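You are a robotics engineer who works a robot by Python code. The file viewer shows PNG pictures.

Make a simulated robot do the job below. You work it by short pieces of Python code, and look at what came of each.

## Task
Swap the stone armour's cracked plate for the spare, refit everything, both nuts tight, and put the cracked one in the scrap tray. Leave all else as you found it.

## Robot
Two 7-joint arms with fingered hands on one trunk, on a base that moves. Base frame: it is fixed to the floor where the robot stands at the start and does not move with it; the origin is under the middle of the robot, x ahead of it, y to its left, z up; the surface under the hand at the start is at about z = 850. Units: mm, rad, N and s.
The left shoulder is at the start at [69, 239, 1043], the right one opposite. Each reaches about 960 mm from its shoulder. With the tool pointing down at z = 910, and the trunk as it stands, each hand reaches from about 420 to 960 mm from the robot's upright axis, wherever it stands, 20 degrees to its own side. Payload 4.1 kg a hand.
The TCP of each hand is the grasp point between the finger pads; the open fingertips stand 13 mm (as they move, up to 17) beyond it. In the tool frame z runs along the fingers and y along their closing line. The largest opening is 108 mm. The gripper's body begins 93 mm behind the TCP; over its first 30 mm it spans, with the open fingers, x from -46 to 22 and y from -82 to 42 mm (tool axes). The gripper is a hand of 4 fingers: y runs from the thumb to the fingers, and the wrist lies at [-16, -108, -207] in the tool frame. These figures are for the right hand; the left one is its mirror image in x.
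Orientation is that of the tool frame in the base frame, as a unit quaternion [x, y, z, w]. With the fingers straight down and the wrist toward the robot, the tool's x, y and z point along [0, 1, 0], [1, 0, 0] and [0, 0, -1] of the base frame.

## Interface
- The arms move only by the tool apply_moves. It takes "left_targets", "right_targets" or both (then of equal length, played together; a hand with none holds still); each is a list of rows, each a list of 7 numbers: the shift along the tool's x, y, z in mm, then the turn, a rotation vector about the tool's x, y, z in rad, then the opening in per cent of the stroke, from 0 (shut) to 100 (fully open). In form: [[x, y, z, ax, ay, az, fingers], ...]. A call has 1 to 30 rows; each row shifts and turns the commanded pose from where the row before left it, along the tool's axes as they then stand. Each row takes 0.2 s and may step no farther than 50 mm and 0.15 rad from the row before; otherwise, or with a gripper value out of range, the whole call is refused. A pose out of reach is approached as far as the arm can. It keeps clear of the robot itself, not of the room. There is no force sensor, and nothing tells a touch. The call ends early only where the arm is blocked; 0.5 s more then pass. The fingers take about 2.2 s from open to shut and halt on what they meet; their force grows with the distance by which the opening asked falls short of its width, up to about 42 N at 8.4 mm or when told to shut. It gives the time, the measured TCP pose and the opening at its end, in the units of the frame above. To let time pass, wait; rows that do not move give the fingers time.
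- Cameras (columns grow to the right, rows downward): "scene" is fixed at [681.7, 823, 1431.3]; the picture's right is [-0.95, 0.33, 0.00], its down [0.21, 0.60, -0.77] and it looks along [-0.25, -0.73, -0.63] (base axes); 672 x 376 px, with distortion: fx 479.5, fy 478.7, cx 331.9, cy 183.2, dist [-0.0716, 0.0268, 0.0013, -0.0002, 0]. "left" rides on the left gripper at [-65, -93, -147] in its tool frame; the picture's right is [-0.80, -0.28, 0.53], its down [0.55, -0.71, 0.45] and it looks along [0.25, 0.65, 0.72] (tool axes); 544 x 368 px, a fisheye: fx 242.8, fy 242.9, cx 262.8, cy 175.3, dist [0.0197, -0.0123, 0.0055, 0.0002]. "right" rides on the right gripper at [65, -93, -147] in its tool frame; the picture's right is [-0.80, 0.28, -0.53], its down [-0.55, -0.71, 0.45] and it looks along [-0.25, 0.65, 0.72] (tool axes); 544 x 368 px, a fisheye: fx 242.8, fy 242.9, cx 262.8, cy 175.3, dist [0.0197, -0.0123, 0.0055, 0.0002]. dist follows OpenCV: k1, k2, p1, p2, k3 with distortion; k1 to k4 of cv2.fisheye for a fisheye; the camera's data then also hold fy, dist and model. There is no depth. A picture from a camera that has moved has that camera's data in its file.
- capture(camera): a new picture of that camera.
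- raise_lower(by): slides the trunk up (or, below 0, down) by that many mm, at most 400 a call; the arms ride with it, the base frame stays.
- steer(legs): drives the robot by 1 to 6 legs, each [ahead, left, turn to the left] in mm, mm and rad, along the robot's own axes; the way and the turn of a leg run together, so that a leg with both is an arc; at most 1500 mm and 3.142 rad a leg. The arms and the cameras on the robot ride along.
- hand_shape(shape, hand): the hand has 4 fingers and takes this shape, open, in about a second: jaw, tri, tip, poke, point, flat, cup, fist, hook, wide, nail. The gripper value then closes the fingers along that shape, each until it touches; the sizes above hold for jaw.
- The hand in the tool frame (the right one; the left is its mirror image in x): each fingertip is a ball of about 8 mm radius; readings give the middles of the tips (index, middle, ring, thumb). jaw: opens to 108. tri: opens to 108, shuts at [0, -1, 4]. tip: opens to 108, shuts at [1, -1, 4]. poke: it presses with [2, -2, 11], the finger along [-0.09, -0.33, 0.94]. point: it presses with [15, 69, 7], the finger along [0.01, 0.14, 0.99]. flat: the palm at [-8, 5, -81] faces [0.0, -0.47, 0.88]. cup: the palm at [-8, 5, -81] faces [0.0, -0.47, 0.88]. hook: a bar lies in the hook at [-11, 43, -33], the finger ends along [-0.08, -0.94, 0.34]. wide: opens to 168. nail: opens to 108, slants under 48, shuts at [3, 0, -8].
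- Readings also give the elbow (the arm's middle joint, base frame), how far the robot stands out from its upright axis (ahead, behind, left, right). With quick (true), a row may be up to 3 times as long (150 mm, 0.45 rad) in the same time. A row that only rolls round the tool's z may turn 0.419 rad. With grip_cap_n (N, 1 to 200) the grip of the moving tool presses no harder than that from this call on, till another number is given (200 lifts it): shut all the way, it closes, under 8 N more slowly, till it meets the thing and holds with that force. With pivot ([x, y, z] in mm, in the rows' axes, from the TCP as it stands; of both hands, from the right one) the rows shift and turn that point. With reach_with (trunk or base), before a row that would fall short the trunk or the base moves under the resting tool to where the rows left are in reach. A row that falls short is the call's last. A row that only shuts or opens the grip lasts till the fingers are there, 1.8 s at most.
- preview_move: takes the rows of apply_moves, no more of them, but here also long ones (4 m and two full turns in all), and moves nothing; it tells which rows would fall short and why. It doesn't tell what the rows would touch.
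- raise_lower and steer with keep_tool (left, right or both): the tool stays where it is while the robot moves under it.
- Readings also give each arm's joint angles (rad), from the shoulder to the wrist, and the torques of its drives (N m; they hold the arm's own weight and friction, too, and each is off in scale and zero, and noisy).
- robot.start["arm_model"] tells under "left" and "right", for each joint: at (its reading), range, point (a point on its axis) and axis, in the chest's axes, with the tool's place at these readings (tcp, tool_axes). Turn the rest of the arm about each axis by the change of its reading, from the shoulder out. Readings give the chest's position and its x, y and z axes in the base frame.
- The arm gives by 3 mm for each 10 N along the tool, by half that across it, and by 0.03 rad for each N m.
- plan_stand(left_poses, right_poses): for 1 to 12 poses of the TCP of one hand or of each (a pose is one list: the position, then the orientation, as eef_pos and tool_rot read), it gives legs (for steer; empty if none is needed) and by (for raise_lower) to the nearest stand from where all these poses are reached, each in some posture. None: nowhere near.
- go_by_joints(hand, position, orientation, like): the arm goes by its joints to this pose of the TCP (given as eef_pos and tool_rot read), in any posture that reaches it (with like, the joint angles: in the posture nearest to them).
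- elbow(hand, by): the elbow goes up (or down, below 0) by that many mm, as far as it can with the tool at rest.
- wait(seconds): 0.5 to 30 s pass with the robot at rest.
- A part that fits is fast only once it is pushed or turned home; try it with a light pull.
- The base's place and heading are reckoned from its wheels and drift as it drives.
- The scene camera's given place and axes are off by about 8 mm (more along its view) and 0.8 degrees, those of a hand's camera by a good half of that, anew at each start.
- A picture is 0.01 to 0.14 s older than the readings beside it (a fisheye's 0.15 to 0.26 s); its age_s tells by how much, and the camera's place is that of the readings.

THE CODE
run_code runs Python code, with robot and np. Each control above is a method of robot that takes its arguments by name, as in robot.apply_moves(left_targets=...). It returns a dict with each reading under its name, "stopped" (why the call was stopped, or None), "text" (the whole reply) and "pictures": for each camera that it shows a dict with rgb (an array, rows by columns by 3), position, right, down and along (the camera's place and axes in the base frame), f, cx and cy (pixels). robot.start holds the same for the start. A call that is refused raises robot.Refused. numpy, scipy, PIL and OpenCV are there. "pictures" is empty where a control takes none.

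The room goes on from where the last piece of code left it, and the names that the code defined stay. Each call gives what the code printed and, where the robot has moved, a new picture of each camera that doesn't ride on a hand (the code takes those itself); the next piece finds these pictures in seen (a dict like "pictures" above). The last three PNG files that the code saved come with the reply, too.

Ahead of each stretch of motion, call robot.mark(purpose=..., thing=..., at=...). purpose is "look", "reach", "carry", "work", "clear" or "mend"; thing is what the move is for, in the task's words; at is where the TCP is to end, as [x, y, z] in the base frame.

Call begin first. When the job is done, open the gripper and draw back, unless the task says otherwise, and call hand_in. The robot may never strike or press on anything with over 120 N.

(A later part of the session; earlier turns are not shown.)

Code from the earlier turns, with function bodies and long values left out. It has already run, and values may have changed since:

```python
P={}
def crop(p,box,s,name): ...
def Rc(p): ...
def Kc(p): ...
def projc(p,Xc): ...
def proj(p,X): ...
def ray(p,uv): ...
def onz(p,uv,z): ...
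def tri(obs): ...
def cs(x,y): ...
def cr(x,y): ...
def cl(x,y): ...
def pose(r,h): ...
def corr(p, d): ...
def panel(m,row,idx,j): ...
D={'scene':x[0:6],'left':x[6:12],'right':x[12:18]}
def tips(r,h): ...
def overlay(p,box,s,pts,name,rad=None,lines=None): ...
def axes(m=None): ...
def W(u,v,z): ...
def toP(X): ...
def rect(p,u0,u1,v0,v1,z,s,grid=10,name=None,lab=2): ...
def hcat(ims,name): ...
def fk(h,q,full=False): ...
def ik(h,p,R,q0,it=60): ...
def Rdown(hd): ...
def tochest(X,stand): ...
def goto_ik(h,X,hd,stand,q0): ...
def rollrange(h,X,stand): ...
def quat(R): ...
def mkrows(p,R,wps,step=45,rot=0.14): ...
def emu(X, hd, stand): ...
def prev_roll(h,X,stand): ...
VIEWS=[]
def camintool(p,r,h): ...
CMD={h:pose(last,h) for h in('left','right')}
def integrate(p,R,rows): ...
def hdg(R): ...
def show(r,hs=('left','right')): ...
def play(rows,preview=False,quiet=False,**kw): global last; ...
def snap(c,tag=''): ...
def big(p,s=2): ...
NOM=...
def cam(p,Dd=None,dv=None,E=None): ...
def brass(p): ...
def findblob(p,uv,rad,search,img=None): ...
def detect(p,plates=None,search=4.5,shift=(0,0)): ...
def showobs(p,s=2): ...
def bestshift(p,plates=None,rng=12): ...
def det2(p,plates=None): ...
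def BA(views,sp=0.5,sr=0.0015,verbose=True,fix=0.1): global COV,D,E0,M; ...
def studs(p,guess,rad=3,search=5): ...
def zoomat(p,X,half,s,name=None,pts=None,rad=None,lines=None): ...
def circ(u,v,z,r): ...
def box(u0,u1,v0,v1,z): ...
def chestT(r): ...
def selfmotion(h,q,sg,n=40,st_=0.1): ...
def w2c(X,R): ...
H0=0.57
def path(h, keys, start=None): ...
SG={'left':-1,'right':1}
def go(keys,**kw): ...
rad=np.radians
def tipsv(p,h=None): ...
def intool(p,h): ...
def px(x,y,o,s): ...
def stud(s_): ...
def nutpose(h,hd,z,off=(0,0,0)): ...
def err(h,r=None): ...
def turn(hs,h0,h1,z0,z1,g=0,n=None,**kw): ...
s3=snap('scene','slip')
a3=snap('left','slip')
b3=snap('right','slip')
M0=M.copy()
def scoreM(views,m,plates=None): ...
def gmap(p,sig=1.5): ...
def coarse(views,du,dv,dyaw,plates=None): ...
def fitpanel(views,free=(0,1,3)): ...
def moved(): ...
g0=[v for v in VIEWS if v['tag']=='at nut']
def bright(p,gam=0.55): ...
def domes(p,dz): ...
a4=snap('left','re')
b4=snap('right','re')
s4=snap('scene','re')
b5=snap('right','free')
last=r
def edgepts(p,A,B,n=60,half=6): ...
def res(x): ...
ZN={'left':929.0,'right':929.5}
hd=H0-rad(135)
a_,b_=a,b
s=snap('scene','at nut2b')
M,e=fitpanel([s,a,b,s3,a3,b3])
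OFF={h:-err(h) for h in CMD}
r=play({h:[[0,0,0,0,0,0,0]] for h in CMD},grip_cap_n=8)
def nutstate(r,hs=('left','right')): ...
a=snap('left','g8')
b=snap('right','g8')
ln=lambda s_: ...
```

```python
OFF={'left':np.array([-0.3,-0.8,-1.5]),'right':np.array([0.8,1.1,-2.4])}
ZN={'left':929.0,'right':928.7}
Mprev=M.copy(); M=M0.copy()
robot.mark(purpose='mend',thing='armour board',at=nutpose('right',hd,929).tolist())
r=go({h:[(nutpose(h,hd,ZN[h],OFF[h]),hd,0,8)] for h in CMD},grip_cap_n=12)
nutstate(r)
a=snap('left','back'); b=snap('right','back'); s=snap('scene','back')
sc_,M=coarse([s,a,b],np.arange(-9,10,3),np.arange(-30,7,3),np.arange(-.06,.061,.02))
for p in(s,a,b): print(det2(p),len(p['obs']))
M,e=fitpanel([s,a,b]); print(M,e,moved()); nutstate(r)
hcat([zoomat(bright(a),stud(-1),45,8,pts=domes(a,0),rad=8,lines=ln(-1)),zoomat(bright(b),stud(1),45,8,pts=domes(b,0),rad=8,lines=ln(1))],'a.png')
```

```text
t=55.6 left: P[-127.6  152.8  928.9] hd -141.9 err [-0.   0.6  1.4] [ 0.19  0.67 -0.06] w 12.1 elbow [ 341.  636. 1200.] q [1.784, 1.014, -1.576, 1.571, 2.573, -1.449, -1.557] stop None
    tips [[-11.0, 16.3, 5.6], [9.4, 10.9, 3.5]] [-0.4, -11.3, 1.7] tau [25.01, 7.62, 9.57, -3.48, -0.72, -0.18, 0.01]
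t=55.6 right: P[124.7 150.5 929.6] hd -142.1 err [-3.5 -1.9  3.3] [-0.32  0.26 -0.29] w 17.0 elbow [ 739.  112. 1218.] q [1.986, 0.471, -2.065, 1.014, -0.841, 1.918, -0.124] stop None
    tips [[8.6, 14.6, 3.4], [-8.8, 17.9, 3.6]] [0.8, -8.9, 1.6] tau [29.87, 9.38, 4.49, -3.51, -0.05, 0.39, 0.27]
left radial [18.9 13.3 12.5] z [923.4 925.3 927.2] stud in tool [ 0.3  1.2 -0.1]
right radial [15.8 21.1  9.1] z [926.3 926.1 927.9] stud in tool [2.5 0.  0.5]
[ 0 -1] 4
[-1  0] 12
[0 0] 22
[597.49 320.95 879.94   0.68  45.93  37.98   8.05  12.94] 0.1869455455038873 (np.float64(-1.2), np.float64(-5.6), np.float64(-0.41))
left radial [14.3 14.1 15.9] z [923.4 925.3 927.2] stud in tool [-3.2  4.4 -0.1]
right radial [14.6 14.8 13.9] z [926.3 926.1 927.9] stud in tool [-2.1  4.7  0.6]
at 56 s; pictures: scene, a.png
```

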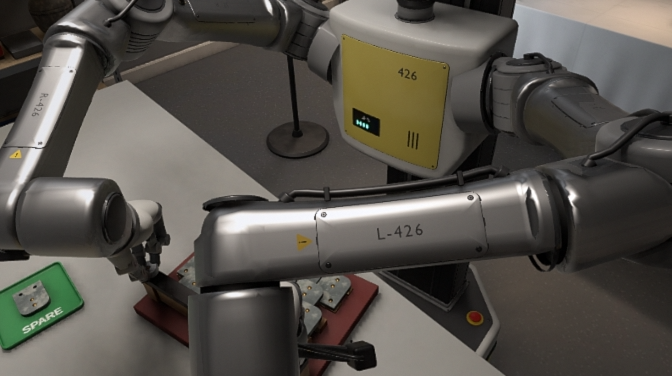

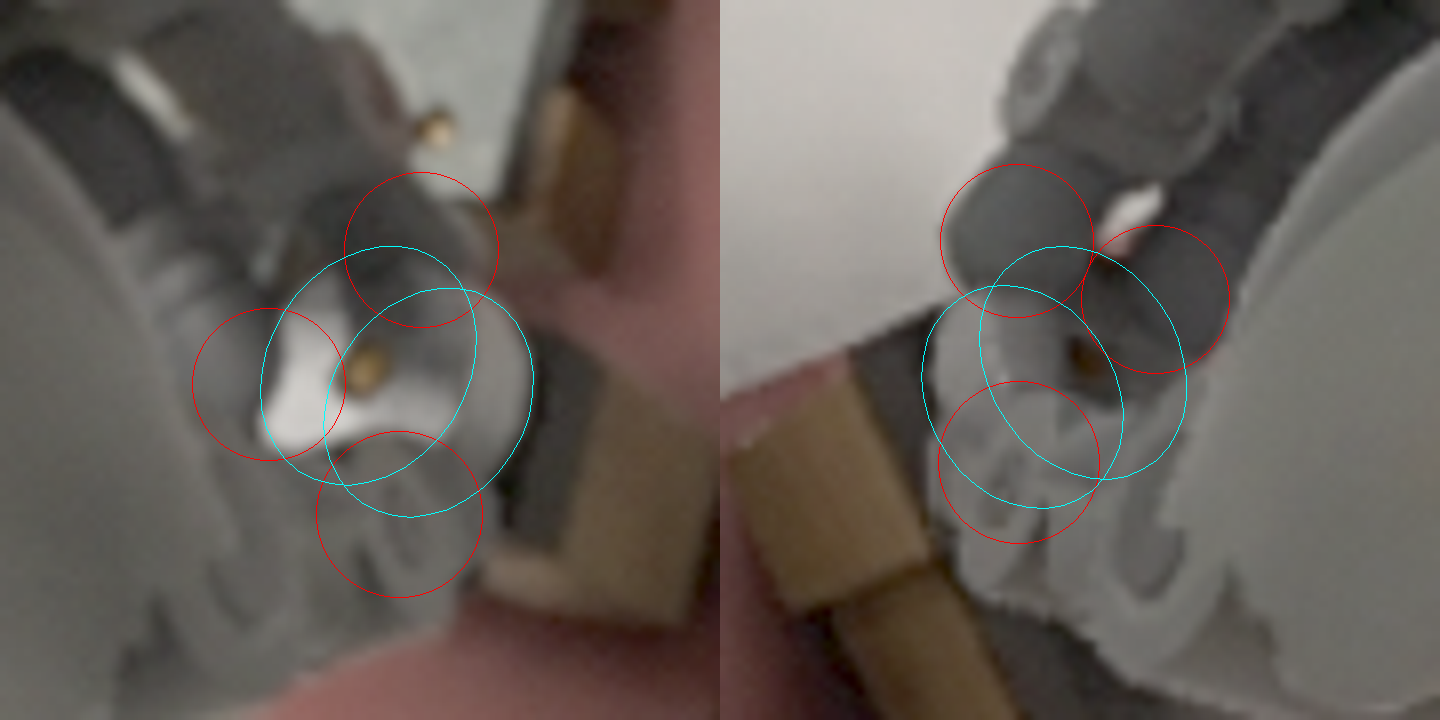

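```python
robot.mark(purpose='mend',thing='nuts',at=nutpose('right',hd,923).tolist())
r=play({h:[[0,0,0,0,0,0,30]] for h in CMD}); nutstate(r)
r=go({h:[(nutpose(h,hd,ZN[h],OFF[h]),hd,30,1),(nutpose(h,hd,ZN[h]-6,OFF[h]),hd,30,3)] for h in CMD}); nutstate(r)
for h in CMD: print(toP(tips(r,h))[[0,1,3]])
a=snap('left','low'); b=snap('right','low'); s=snap('scene','low')
hcat([zoomat(bright(a),stud(-1),45,8,pts=domes(a,0),rad=8,lines=ln(-1)),zoomat(bright(b),stud(1),45,8,pts=domes(b,0),rad=8,lines=ln(1))],'a.png')
hcat([zoomat(bright(s),stud(1),30,12,pts=tips(r,'right')[[0,1,3]],rad=8,lines=ln(1)),zoomat(bright(s),stud(1),30,12)],'b.png')
```

```text
t=57.3 left: P[-126.   158.4  928.8] hd -141.6 err [1.4 0.5 1.3] [ 0.15  0.33 -0.17] w 33.3 elbow [ 343.  634. 1201.] q [1.785, 1.016, -1.574, 1.573, 2.571, -1.449, -1.559] stop None
    tips [[-8.6, 25.3, 3.2], [8.4, 23.3, 3.8]] [2.7, -24.4, 3.4] tau [23.88, 5.41, 9.43, -2.32, 0.03, -0.04, 0.02]
t=57.3 right: P[126.7 158.  929. ] hd -141.6 err [-1.9 -2.3  2.7] [-0.23  0.02 -0.17] w 31.9 elbow [ 737.  110. 1218.] q [1.986, 0.471, -2.065, 1.016, -0.845, 1.915, -0.124] stop None
    tips [[8.8, 23.6, 5.5], [-9.3, 25.6, 5.2]] [-1.3, -24.1, 2.6] tau [29.48, 7.92, 5.52, -2.23, 1.05, 0.88, 0.05]
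left radial [21.1 22.7 29.9] z [925.6 924.9 925.4] stud in tool [-4.6  4.6 -0.2]
right radial [22.7 21.7 28.8] z [923.6 923.9 926.3] stud in tool [-3.7  4.6 -0. ]
t=58.5 left: P[-126.5  152.8  926.5] hd -141.7 err [ 0.7 -0.2  5. ] [-0.06  0.47 -0.29] w 34.3 elbow [ 340.  637. 1200.] q [1.778, 1.025, -1.571, 1.593, 2.569, -1.438, -1.555] stop None
    tips [[-8.6, 25.3, 3.2], [8.7, 22.8, 2.8]] [2.9, -25.1, 2.8] tau [20.88, 5.0, 7.8, -2.38, -0.62, 0.11, -0.03]
t=58.5 right: P[125.2 151.5 922.8] hd -141.6 err [-2.5 -1.6  2.5] [-0.23  0.02 -0.17] w 31.4 elbow [ 738.  107. 1217.] q [1.984, 0.482, -2.059, 1.054, -0.845, 1.895, -0.099] stop None
    tips [[8.8, 23.6, 5.5], [-8.8, 24.1, 4.6]] [-1.4, -24.8, 2.9] tau [29.02, 7.65, 5.67, -2.23, 1.06, 1.08, 0.04]
left radial [26.  24.1 25.9] z [923.4 923.7 923.6] stud in tool [-0.7  0.5 -2.5]
right radial [24.2 25.8 25.5] z [917.4 918.3 919.8] stud in tool [ 1.5  0.5 -6.2]
[[-117.61  127.61  923.44]
 [-105.59  140.3   923.7 ]
 [-139.83  174.29  923.61]]
[[146.77 138.43 917.4 ]
 [133.29 127.11 918.29]
 [108.7  170.02 919.8 ]]
at 59 s; pictures: scene, a.png, b.png
```

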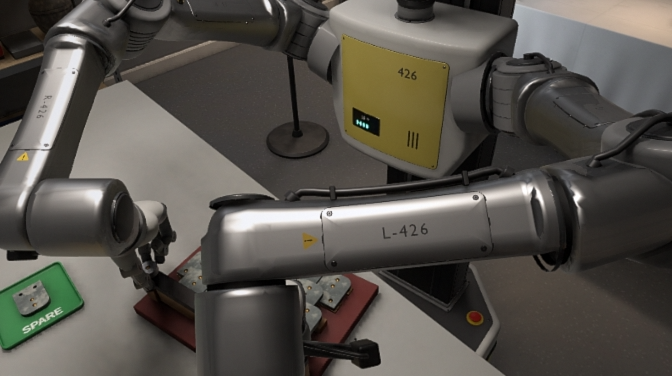

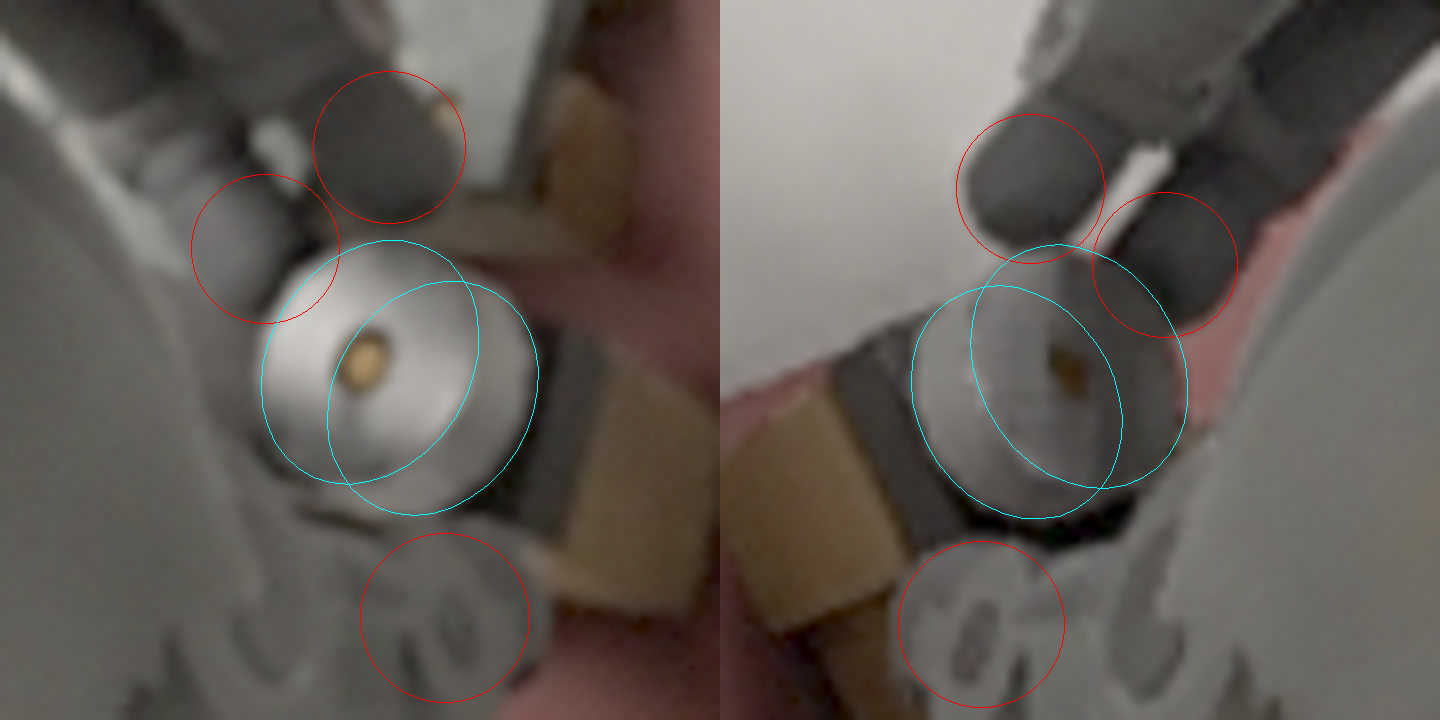

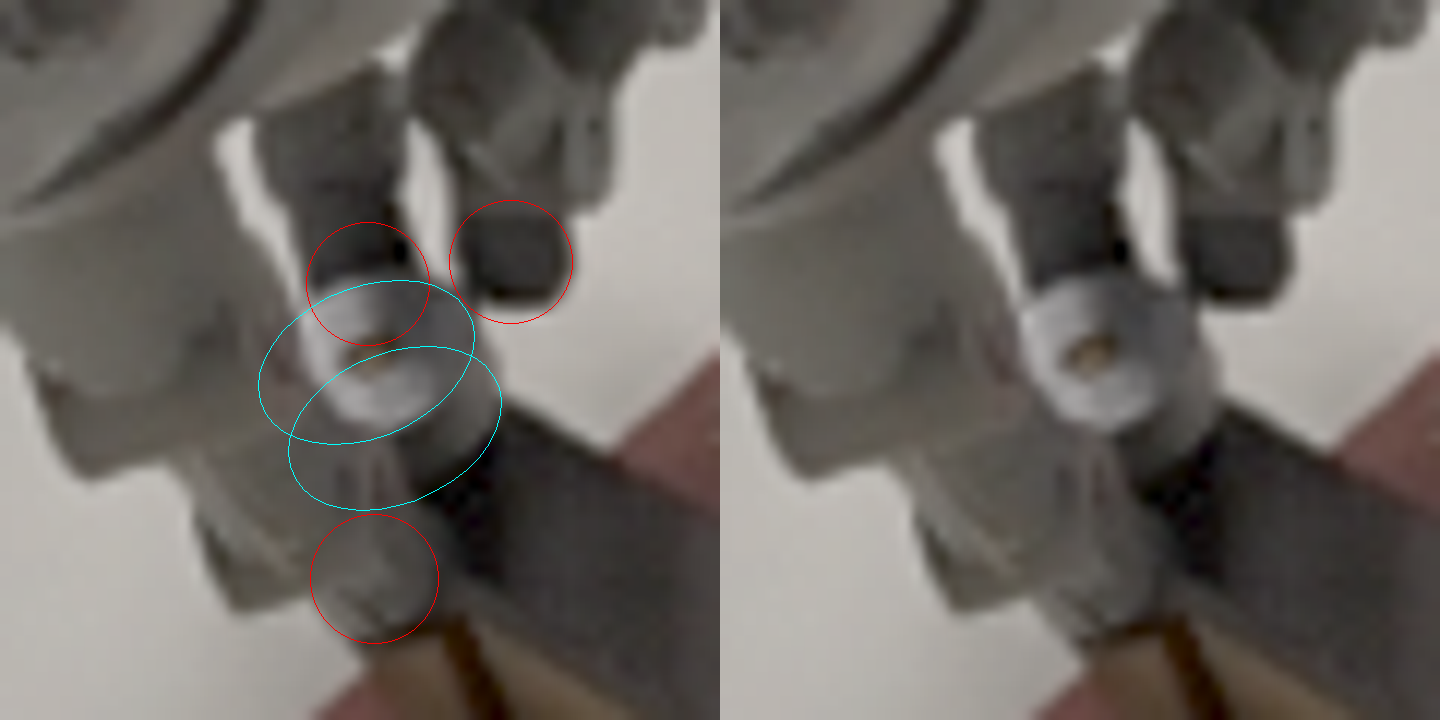

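```python
ZN={'left':928.6,'right':928.8}
OFF={'left':np.array([-0.5,-0.4,-1.3]),'right':np.array([1.8,1.6,-2.5])}
robot.mark(purpose='work',thing='nuts',at=nutpose('right',H0+rad(37),930).tolist())
r=go({h:[(nutpose(h,hd,ZN[h],OFF[h]),hd,30,1)] for h in CMD},quiet=True)
r=play({h:[[0,0,0,0,0,0,13]] for h in CMD},grip_cap_n=9); nutstate(r)
r=turn(CMD,-135,-75,0,0.3,g=13); nutstate(r)
a=snap('left','u1'); b=snap('right','u1'); s=snap('scene','u1')
hcat([zoomat(bright(a),stud(-1),45,8,pts=domes(a,0),rad=8,lines=ln(-1)),zoomat(bright(b),stud(1),45,8,pts=domes(b,0),rad=8,lines=ln(1))],'a.png')
for p in(s,a,b):
    print(det2(p),len(p['obs']))
    if len(p['obs'])>3: m,e=fitpanel([p]); print(p['cam'],(m-M)[:4]*[1,1,1,57.3],e)
```

```text
t=61.4 left: P[-128.1  153.2  929.6] hd -141.7 err [0.2 0.9 2.3] [-0.06  0.47 -0.29] w 19.6 elbow [ 336.  640. 1202.] q [1.782, 1.028, -1.567, 1.592, 2.569, -1.445, -1.55] stop None
    tips [[-10.7, 16.5, 3.4], [9.3, 16.9, 4.2]] [0.3, -16.5, 2.4] tau [23.35, 7.58, 9.17, -3.12, -0.68, -0.44, 0.06]
t=61.4 right: P[127.9 152.7 929.2] hd -141.6 err [-0.8 -3.4  2.9] [-0.23  0.02 -0.17] w 17.5 elbow [ 740.  110. 1222.] q [1.99, 0.482, -2.059, 1.044, -0.845, 1.908, -0.106] stop None
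    tips [[11.2, 15.5, 5.2], [-9.7, 17.2, 5.7]] [-0.6, -16.8, 2.8] tau [29.31, 7.42, 5.33, -3.08, 1.0, 0.67, 0.1]
left radial [18.4 17.5 18.3] z [926.3 925.4 927.2] stud in tool [0.4 1.8 0.6]
right radial [20.1 19.3 16.6] z [924.1 923.6 926.3] stud in tool [-1.4 -0.2  0.2]
t=63.5 left: P[-129.2  152.4  930.7] hd -81.8 err [0.3 1.6 3.1] [ 0.07  0.41 -0.37] w 19.4 elbow [ 246.  635. 1262.] q [2.059, 1.248, -1.957, 2.018, 2.353, -0.642, -0.571] stop None
    tips [[-10.7, 16.5, 3.4], [8.9, 16.7, 4.2]] [0.3, -16.5, 2.4] tau [19.83, 3.2, 7.95, -4.31, -1.24, 0.62, -0.01]
t=63.5 right: P[125.7 152.  928.1] hd -81.8 err [-1.4 -1.8  1.5] [-0.78 -0.22 -0.37] w 17.1 elbow [ 726.   79. 1276.] q [2.121, 0.571, -1.988, 1.442, -1.316, 1.63, -0.777] stop None
    tips [[8.6, 16.1, 5.0], [-9.7, 17.2, 5.7]] [-0.6, -16.8, 2.8] tau [28.05, 6.95, 7.55, -2.49, 0.85, -0.16, 0.06]
left radial [17.2 17.2 19. ] z [927.2 926.4 928.4] stud in tool [-0.7  2.4  1.6]
right radial [17.5 18.9 17.8] z [923.2 922.7 925.1] stud in tool [-0.1  1.  -0.9]
[0 0] 22
scene [-0.81 -0.4   0.   -0.09] 0.11818899610118902
[-2  0] 34
left [ 2.31 -0.94  0.    0.46] 0.285448196745689
[1 0] 8
right [-0.33 -2.45  0.    0.88] 0.16493760670909366
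at 64 s; pictures: scene, a.png
```

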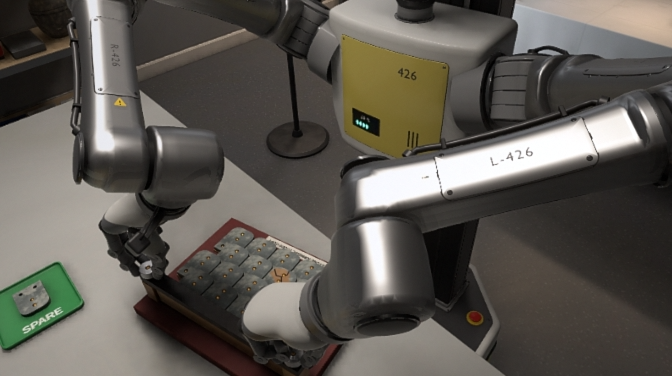

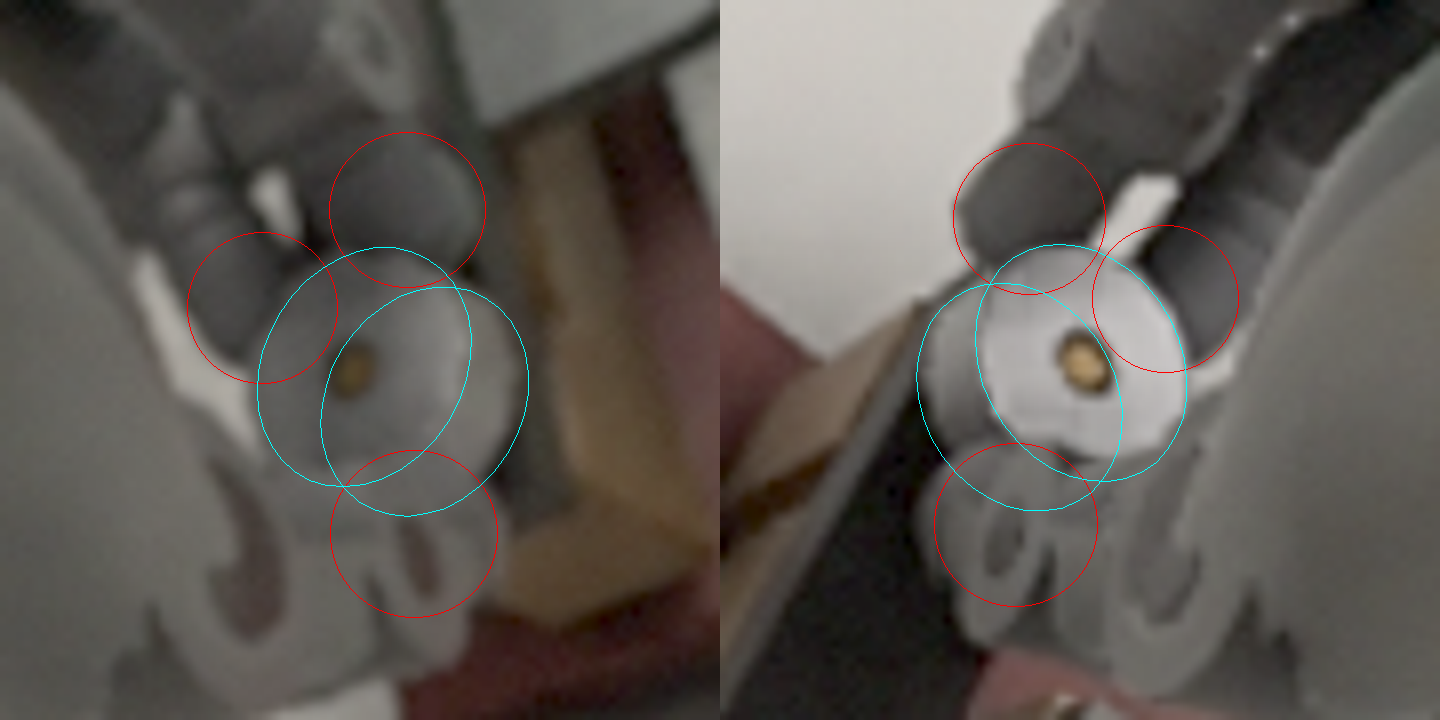

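```python
OFF={'left':np.array([-0.3,-1.0,-2.3]),'right':np.array([1.3,1.8,-1.9])}
r=turn(CMD,-75,37,0.3,1.0,g=13); nutstate(r)
a=snap('left','u2'); b=snap('right','u2'); s=snap('scene','u2')
hcat([zoomat(bright(a),stud(-1),45,8,pts=domes(a,0),rad=8,lines=ln(-1)),zoomat(bright(b),stud(1),45,8,pts=domes(b,0),rad=8,lines=ln(1))],'a.png')
hcat([zoomat(bright(a),stud(-1),25,14),zoomat(bright(b),stud(1),25,14)],'b.png')
for p in(s,a,b):
    print(det2(p),len(p['obs']))
    if len(p['obs'])>3: m,e=fitpanel([p]); print(p['cam'],(m-M)[:4]*[1,1,1,57.3],e)
```

```text
t=66.8 left: P[-125.6  151.1  930.6] hd 30.5 err [0.8 0.9 3.3] [ 0.48  0.73 -0.05] w 19.4 elbow [ 328.  572. 1313.] q [2.22, 0.97, -2.107, 2.314, 1.354, -1.29, 2.344] stop None
    tips [[-8.5, 16.6, 3.5], [9.5, 15.4, 4.5]] [0.0, -17.3, 3.3] tau [20.34, 2.88, 7.62, -4.13, -1.55, -0.35, 0.17]
t=66.8 right: P[127.  151.8 929.3] hd 30.5 err [-0.8 -0.9  1.4] [-0.32  0.17 -0.05] w 17.5 elbow [ 789. -113. 1232.] q [1.909, 1.08, -1.778, 1.792, -1.452, 0.707, -2.662] stop None
    tips [[10.2, 15.3, 3.5], [-8.5, 15.9, 3.8]] [0.3, -18.3, 2.7] tau [25.52, 4.37, 10.44, -1.61, 0.89, -0.87, 0.09]
left radial [17.7 16.7 18.6] z [927.  926.3 927.2] stud in tool [0.5 1.3 1.6]
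right radial [18.  17.8 18.6] z [925.7 925.4 926.7] stud in tool [0.2 0.3 0.3]
[1 0] 22
scene [-0.82 -0.3   0.   -0.19] 0.11528798949072265
[ 1 -1] 14
left [ 2.07 -1.69  0.    0.52] 0.3516002561847964
[-3  2] 27
right [-0.55 -3.99  0.    1.08] 0.15336798806199864
at 67 s; pictures: scene, a.png, b.png
```

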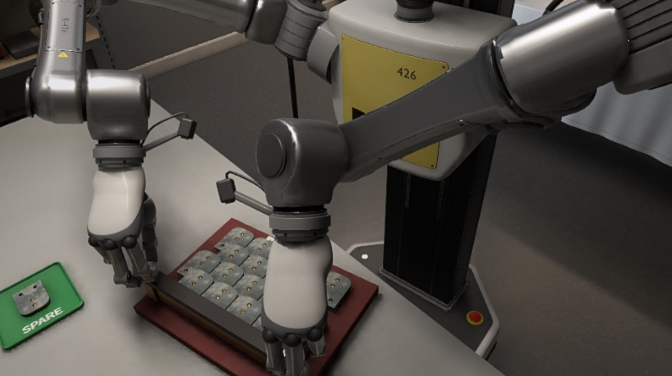

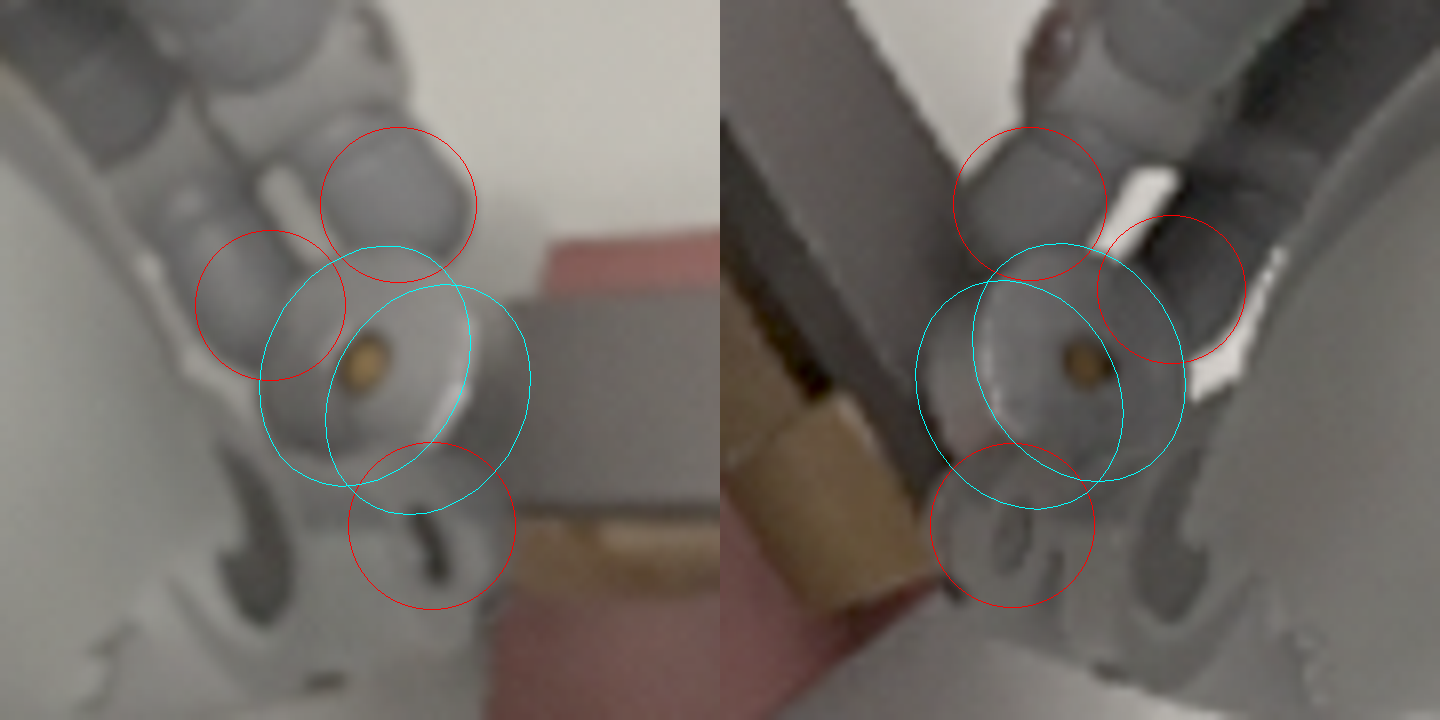

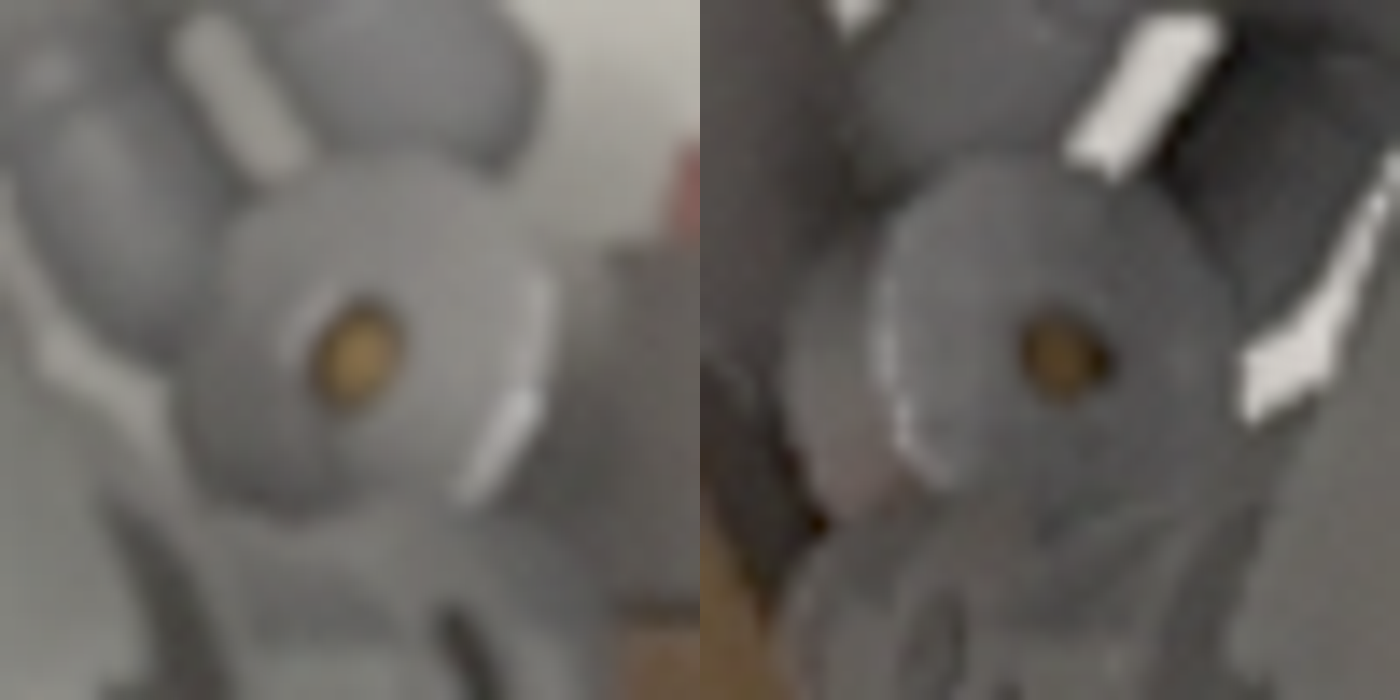

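```python
a=snap('left','u2r'); b=snap('right','u2r')
for p in(a,b):
    print(det2(p),len(p['obs']))
    if len(p['obs'])>3: m,e=fitpanel([p]); print(p['cam'],(m-M)[:4]*[1,1,1,57.3],e)
M,e=fitpanel([s]+[v for v in VIEWS if v['tag'] in('back','u1','u2r')]); print(M,e,moved())
def rollrows(hs,h0,h1,z0,z1,g,n):
    return {h:[(nutpose(h,H0+rad(h0+(h1-h0)*i/n),ZN[h]+z0+(z1-z0)*i/n,OFF[h]),H0+rad(h0+(h1-h0)*i/n),g,1) for i in range(1,n+1)] for h in hs}
r=play({h:[[0,0,0,0,0,0,30]] for h in CMD},quiet=True)
r=go(rollrows(CMD,37,-203,1.0,1.0,30,14),quick=True); nutstate(r)
a=snap('left','r2'); b=snap('right','r2'); s=snap('scene','r2')
Mnow=M.copy()
i1=[zoomat(bright(a),stud(-1),25,12,lines=ln(-1)),zoomat(bright(b),stud(1),25,12,lines=ln(1))]
i3=[zoomat(bright(a),stud(-1),25,12),zoomat(bright(b),stud(1),25,12)]
M=M0.copy(); i2=[zoomat(bright(g0[0]),stud(-1),25,12),zoomat(bright(g0[1]),stud(1),25,12)]; M=Mnow
hcat(i1,'a.png');hcat(i3,'b.png');hcat(i2,'c.png')
```

```text
[ 1 -1] 14
left [ 2.08 -1.69  0.    0.52] 0.34931673493622306
[-3  2] 27
right [-0.55 -3.98  0.    1.08] 0.15152305839693817
[597.57 320.21 879.94   0.68  45.93  37.98   8.05  12.94] 1.1654651784805585 (np.float64(-0.5), np.float64(-6.0), np.float64(-0.53))
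t=72.6 left: P[-126.7  154.2  929.6] hd -209.5 err [0.6 2.2 2.3] [ 0.19  0.59 -0.17] w 31.0 elbow [ 417.  588. 1202.] q [1.838, 0.791, -1.588, 1.543, 2.353, -1.936, -2.435] stop None
    tips [[-9.3, 23.0, 4.1], [10.0, 23.8, 4.2]] [1.7, -25.0, 3.2] tau [25.87, 6.43, 8.43, -2.09, -0.53, -0.65, 0.08]
t=72.6 right: P[125.7 154.2 931.6] hd -209.5 err [-1.6  0.1  3.7] [-0.34  0.13 -0.25] w 32.8 elbow [ 778.   43. 1206.] q [1.913, 0.665, -2.105, 1.1, -0.33, 1.63, 0.857] stop None
    tips [[10.4, 23.0, 4.7], [-8.7, 24.0, 3.6]] [-2.4, -24.4, 3.3] tau [29.4, 6.96, 6.72, -2.32, 1.48, 0.84, 0.08]
left radial [23.6 23.7 26.9] z [925.8 925.6 926.2] stud in tool [1.1 1.9 0.6]
right radial [23.2 25.  26.2] z [927.  928.  928.2] stud in tool [1.9 1.4 2.6]
at 73 s; pictures: scene, a.png, b.png, c.png
```

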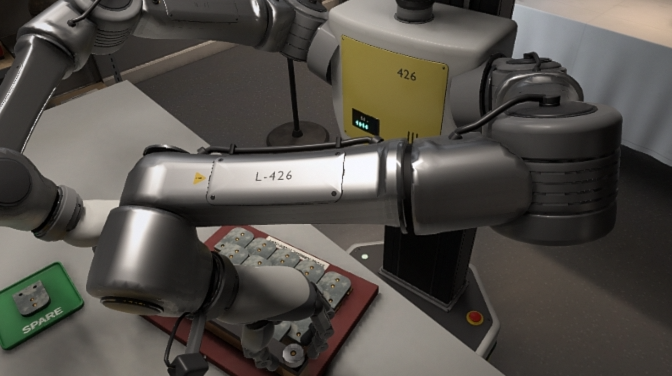

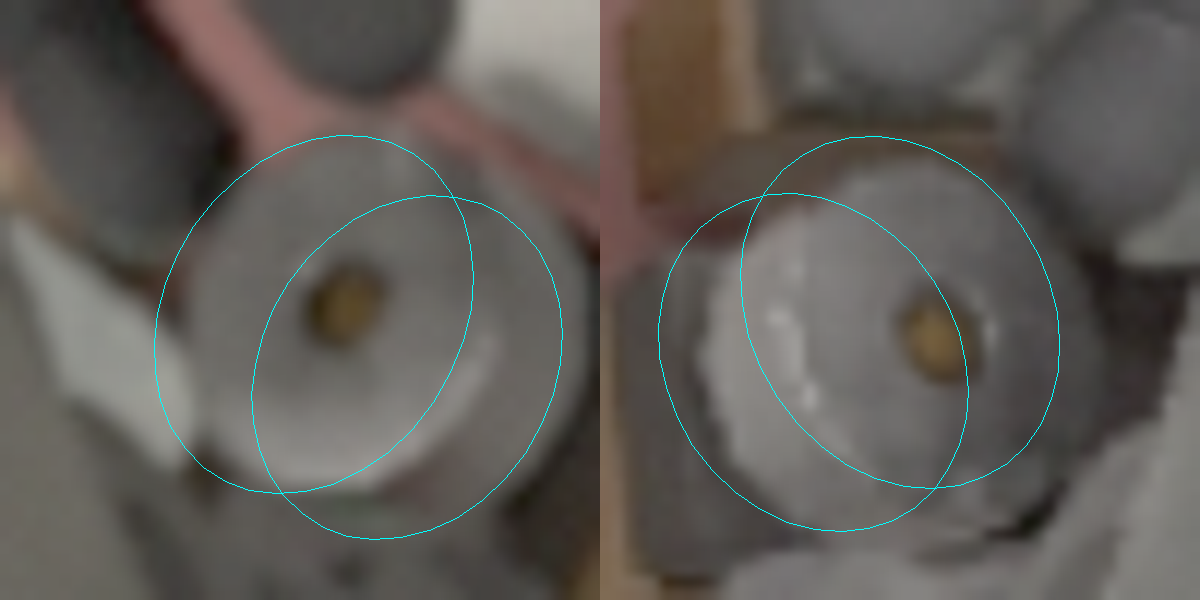

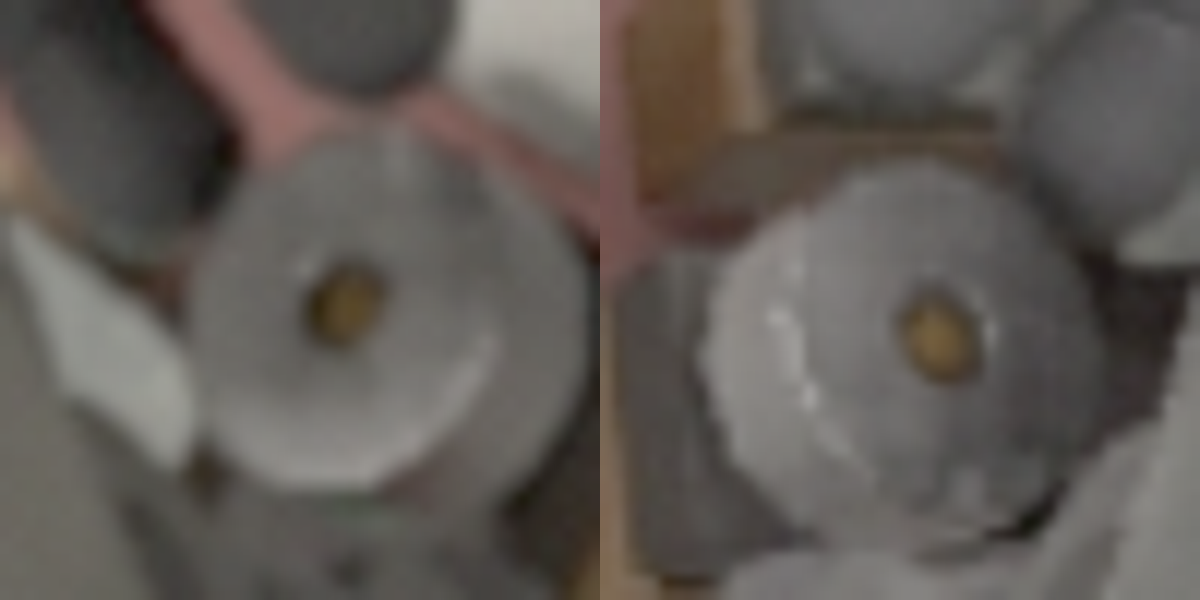

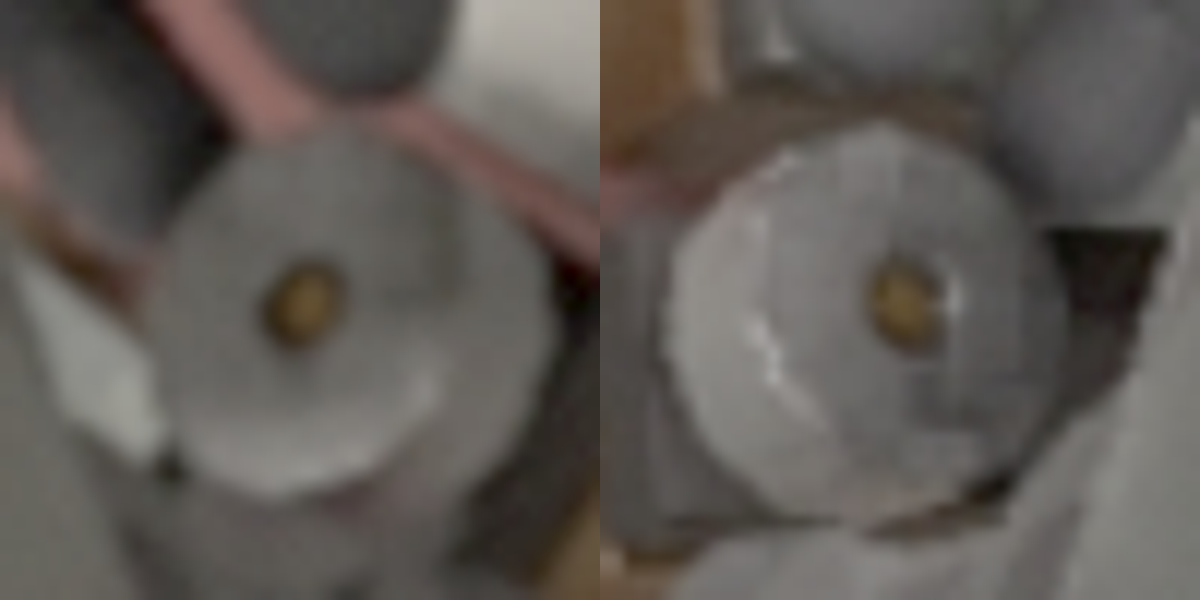

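```python
def studtool(p,ztop,guess=None):
    # where the brass stud top lies in the tool frame, from this hand's own picture
    h=p['cam']; q=intool(p,h); zt=pose(p['rd'],h)[0][2]-ztop
    g=np.array([0,1.4,zt]); sc_=q['f']/np.linalg.norm(g-q['position'])
    uv=findblob(p,proj(q,g)[0],2.6*sc_,6*sc_,brass(bright(p,0.7)))
    return None if uv is None else onz(q,uv,zt)[0]
for v in VIEWS:
    if v['tag'] in('at nut','at nut2b','g8','low','u1','u2r','r2') and v['cam']!='scene': print(v['tag'],v['cam'],studtool(v,929))
M,e=fitpanel([v for v in VIEWS if v['tag']=='u2' and v['cam']=='scene']); print(M,e,moved())
for p in(a,b): 
    t,R=CMD[p['cam']]; X=t+R@studtool(p,929); print(toP(X-OFF[p['cam']]))
```

```text
at nut left [ 0.02  1.8  -1.5 ]
at nut right [-0.27  0.55  1.2 ]
at nut2b left [0.49 3.12 2.2 ]
at nut2b right [-1.33  1.17  0.2 ]
g8 left [-0.7  -0.46 -1.5 ]
g8 right [-0.06  2.69 -0.1 ]
low left [-0.29  0.46 -2.5 ]
low right [ 2.53 -0.89 -6.2 ]
u1 left [0.31 2.28 1.7 ]
u1 right [-0.26  0.74 -0.9 ]
u2r left [0.31 1.16 1.6 ]
u2r right [-0.31  0.13  0.3 ]
r2 left [-1.51  0.56  0.6 ]
r2 right [-1.13  0.64  2.6 ]
[596.67 320.65 879.94   0.68  45.93  37.98   8.05  12.94] 0.115287989521794 (np.float64(-1.3), np.float64(-6.4), np.float64(-0.6))
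[-126.91  153.72  929.  ]
[126.79 153.81 927.2 ]
at 73 s; pictures: none, as the robot has not moved
```

```python
OFF={'left':np.array([-0.4,-1.0,-2.3]),'right':np.array([1.3,1.2,-2.6])}
r=go(rollrows(CMD,-203,-203,0.5,0.5,12,1),quiet=True)
r=play({h:[[0,0,0,0,0,0,12]] for h in CMD},quiet=True); nutstate(r)
a0=snap('left','s2a'); b0=snap('right','s2a')
r=go(rollrows(CMD,-203,37,0.5,1.7,12,20),quick=True); nutstate(r)
a=snap('left','s2b'); b=snap('right','s2b'); s=snap('scene','s2b')
def zt(p,half=25,s=12,c=(0,1.4,0),lines=None):
    q=intool(bright(p),p['cam']); uv=proj(q,np.array(c,float))[0].round().astype(int); return overlay(q,(uv[0]-half,uv[1]-half,uv[0]+half,uv[1]+half),s,None,None,None,lines)
hcat([zt(a0),zt(b0)],'a.png'); hcat([zt(a),zt(b)],'b.png')
```

```text
left radial [17.7 17.6 18.7] z [926.1 927.2 927.2] stud in tool [0.1 2.5 1.7]
right radial [17.5 15.5 20.2] z [925.8 925.  925.7] stud in tool [-0.4  2.   0.1]
t=78.8 left: P[-126.5  151.8  931.4] hd 30.6 err [0.8 2.  3.4] [-0.01  0.58 -0.17] w 17.9 elbow [ 327.  572. 1316.] q [2.229, 0.972, -2.114, 2.313, 1.363, -1.276, 2.34] stop None
    tips [[-8.9, 17.4, 3.8], [9.8, 16.2, 4.1]] [-0.2, -16.2, 3.3] tau [21.22, 2.51, 8.12, -5.31, -1.98, -0.3, 0.23]
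t=78.8 right: P[128.7 150.2 930.6] hd 30.7 err [-0.9 -2.6  2.7] [-0.38 -0.16 -0.05] w 19.0 elbow [ 788. -110. 1236.] q [1.925, 1.082, -1.794, 1.799, -1.456, 0.7, -2.655] stop None
    tips [[8.8, 15.9, 3.9], [-9.9, 14.7, 4.6]] [-0.1, -17.1, 3.0] tau [25.7, 2.14, 11.02, 0.79, 1.74, -1.02, 0.35]
left radial [19.3 18.7 16.5] z [927.5 927.3 928.2] stud in tool [0.  0.3 2.4]
right radial [15.5 16.2 19.7] z [926.6 926.  927.7] stud in tool [0.8 2.6 1.5]
at 79 s; pictures: scene, a.png, b.png
```

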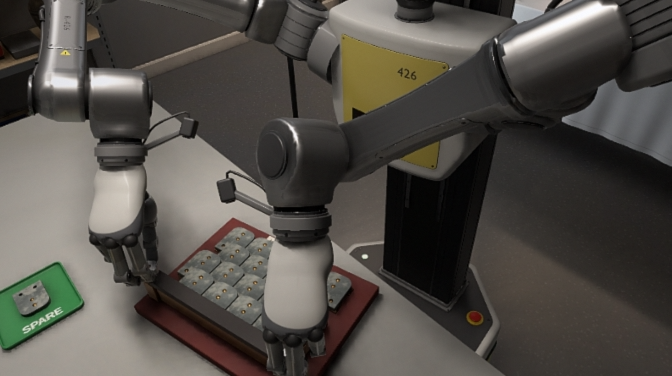

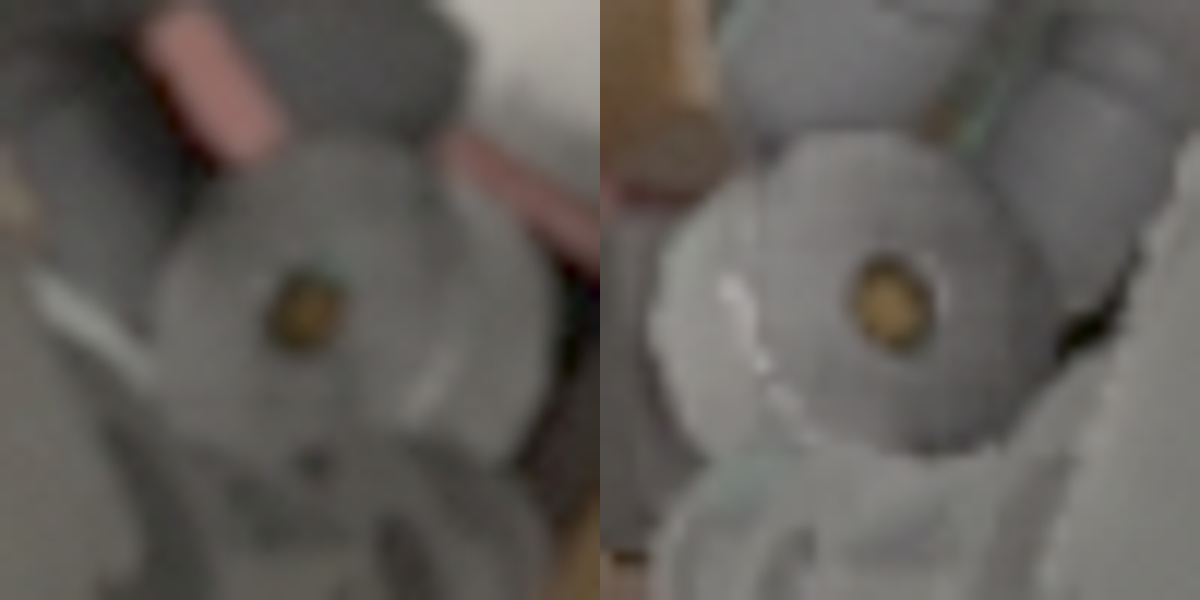

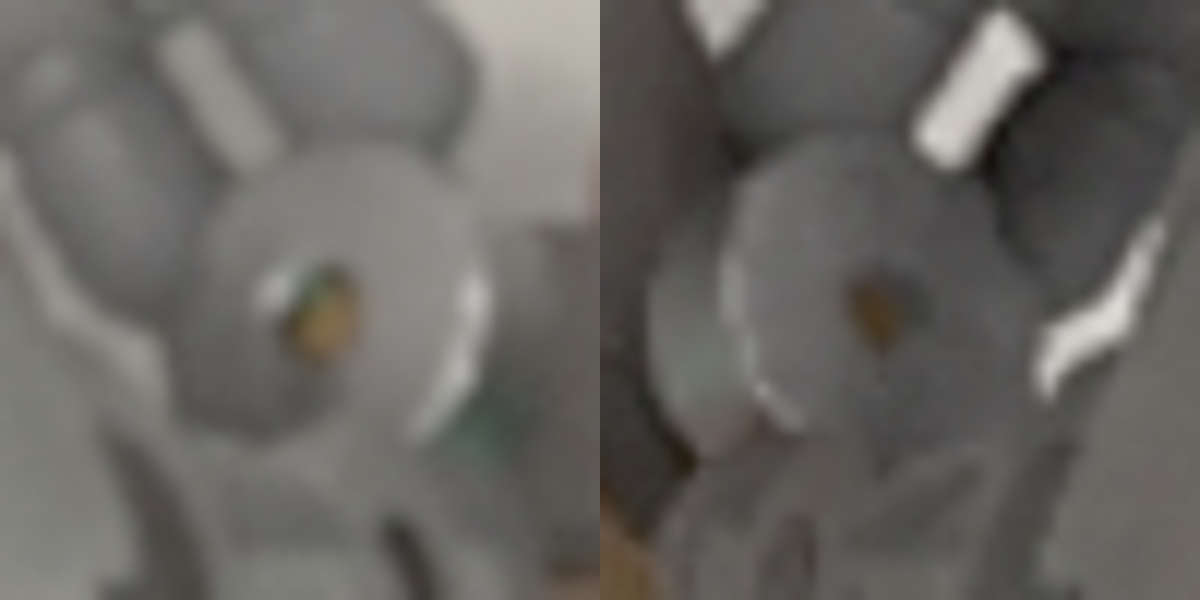

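```python
def unscrew(hs,z0,z1,zprev,pull=0,tag=''):
    play({h:[[0,0,0,0,0,0,30]] for h in hs},quiet=True)
    go(rollrows(hs,37,-203,zprev,z0,30,14),quick=True,quiet=True)
    s=snap('scene',tag+'open')
    r=play({h:[[0,0,0,0,0,0,12]] for h in hs},quiet=True)
    A=[snap(h,tag+'a') for h in hs]
    k=rollrows(hs,-203,37,z0,z1,12,20)
    if pull:
        for h in hs: k[h].append((k[h][-1][0]+[0,0,pull],k[h][-1][1],12,2))
    r=go(k,quick=True); nutstate(r,hs)
    Bv=[snap(h,tag+'b') for h in hs]
    hcat([zt(p,25,10) for p in A],'a.png'); hcat([zt(p,25,10) for p in Bv],'b.png')
    return s,A,Bv
s,A,Bv=unscrew(list(CMD),0.5,1.7,1.7,pull=3,tag='s3')
hcat([zoomat(bright(s),stud(-1),20,14,lines=ln(-1)),zoomat(bright(snap('scene','s3')),stud(1),20,14,lines=ln(1))],'c.png')
```

```text
t=90.4 left: P[-125.9  151.8  933. ] hd 30.6 err [1.2 1.5 2. ] [ 0.48  0.73 -0.17] w 18.0 elbow [ 327.  568. 1318.] q [2.241, 0.969, -2.121, 2.314, 1.368, -1.278, 2.34] stop None
    tips [[-10.7, 16.8, 3.9], [9.7, 16.5, 3.7]] [-0.7, -16.7, 3.3] tau [21.56, 3.9, 9.31, -4.58, -1.83, -0.37, 0.14]
t=90.4 right: P[128.2 152.3 932.4] hd 30.6 err [ 0.4 -0.8  1.5] [-0.36 -0.05 -0.17] w 18.3 elbow [ 785. -109. 1239.] q [1.937, 1.079, -1.801, 1.796, -1.443, 0.7, -2.656] stop None
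    tips [[10.4, 16.1, 6.0], [-8.6, 16.3, 3.6]] [-1.5, -18.2, 3.2] tau [27.49, 4.22, 11.32, -0.91, 1.23, -1.43, 0.22]
left radial [19.7 18.3 17.4] z [929.  929.5 929.6] stud in tool [0.5 0.6 4. ]
right radial [18.  18.7 18.9] z [926.3 928.7 929.3] stud in tool [1.4 0.5 3.4]
at 90 s; pictures: scene, a.png, b.png, c.png
```

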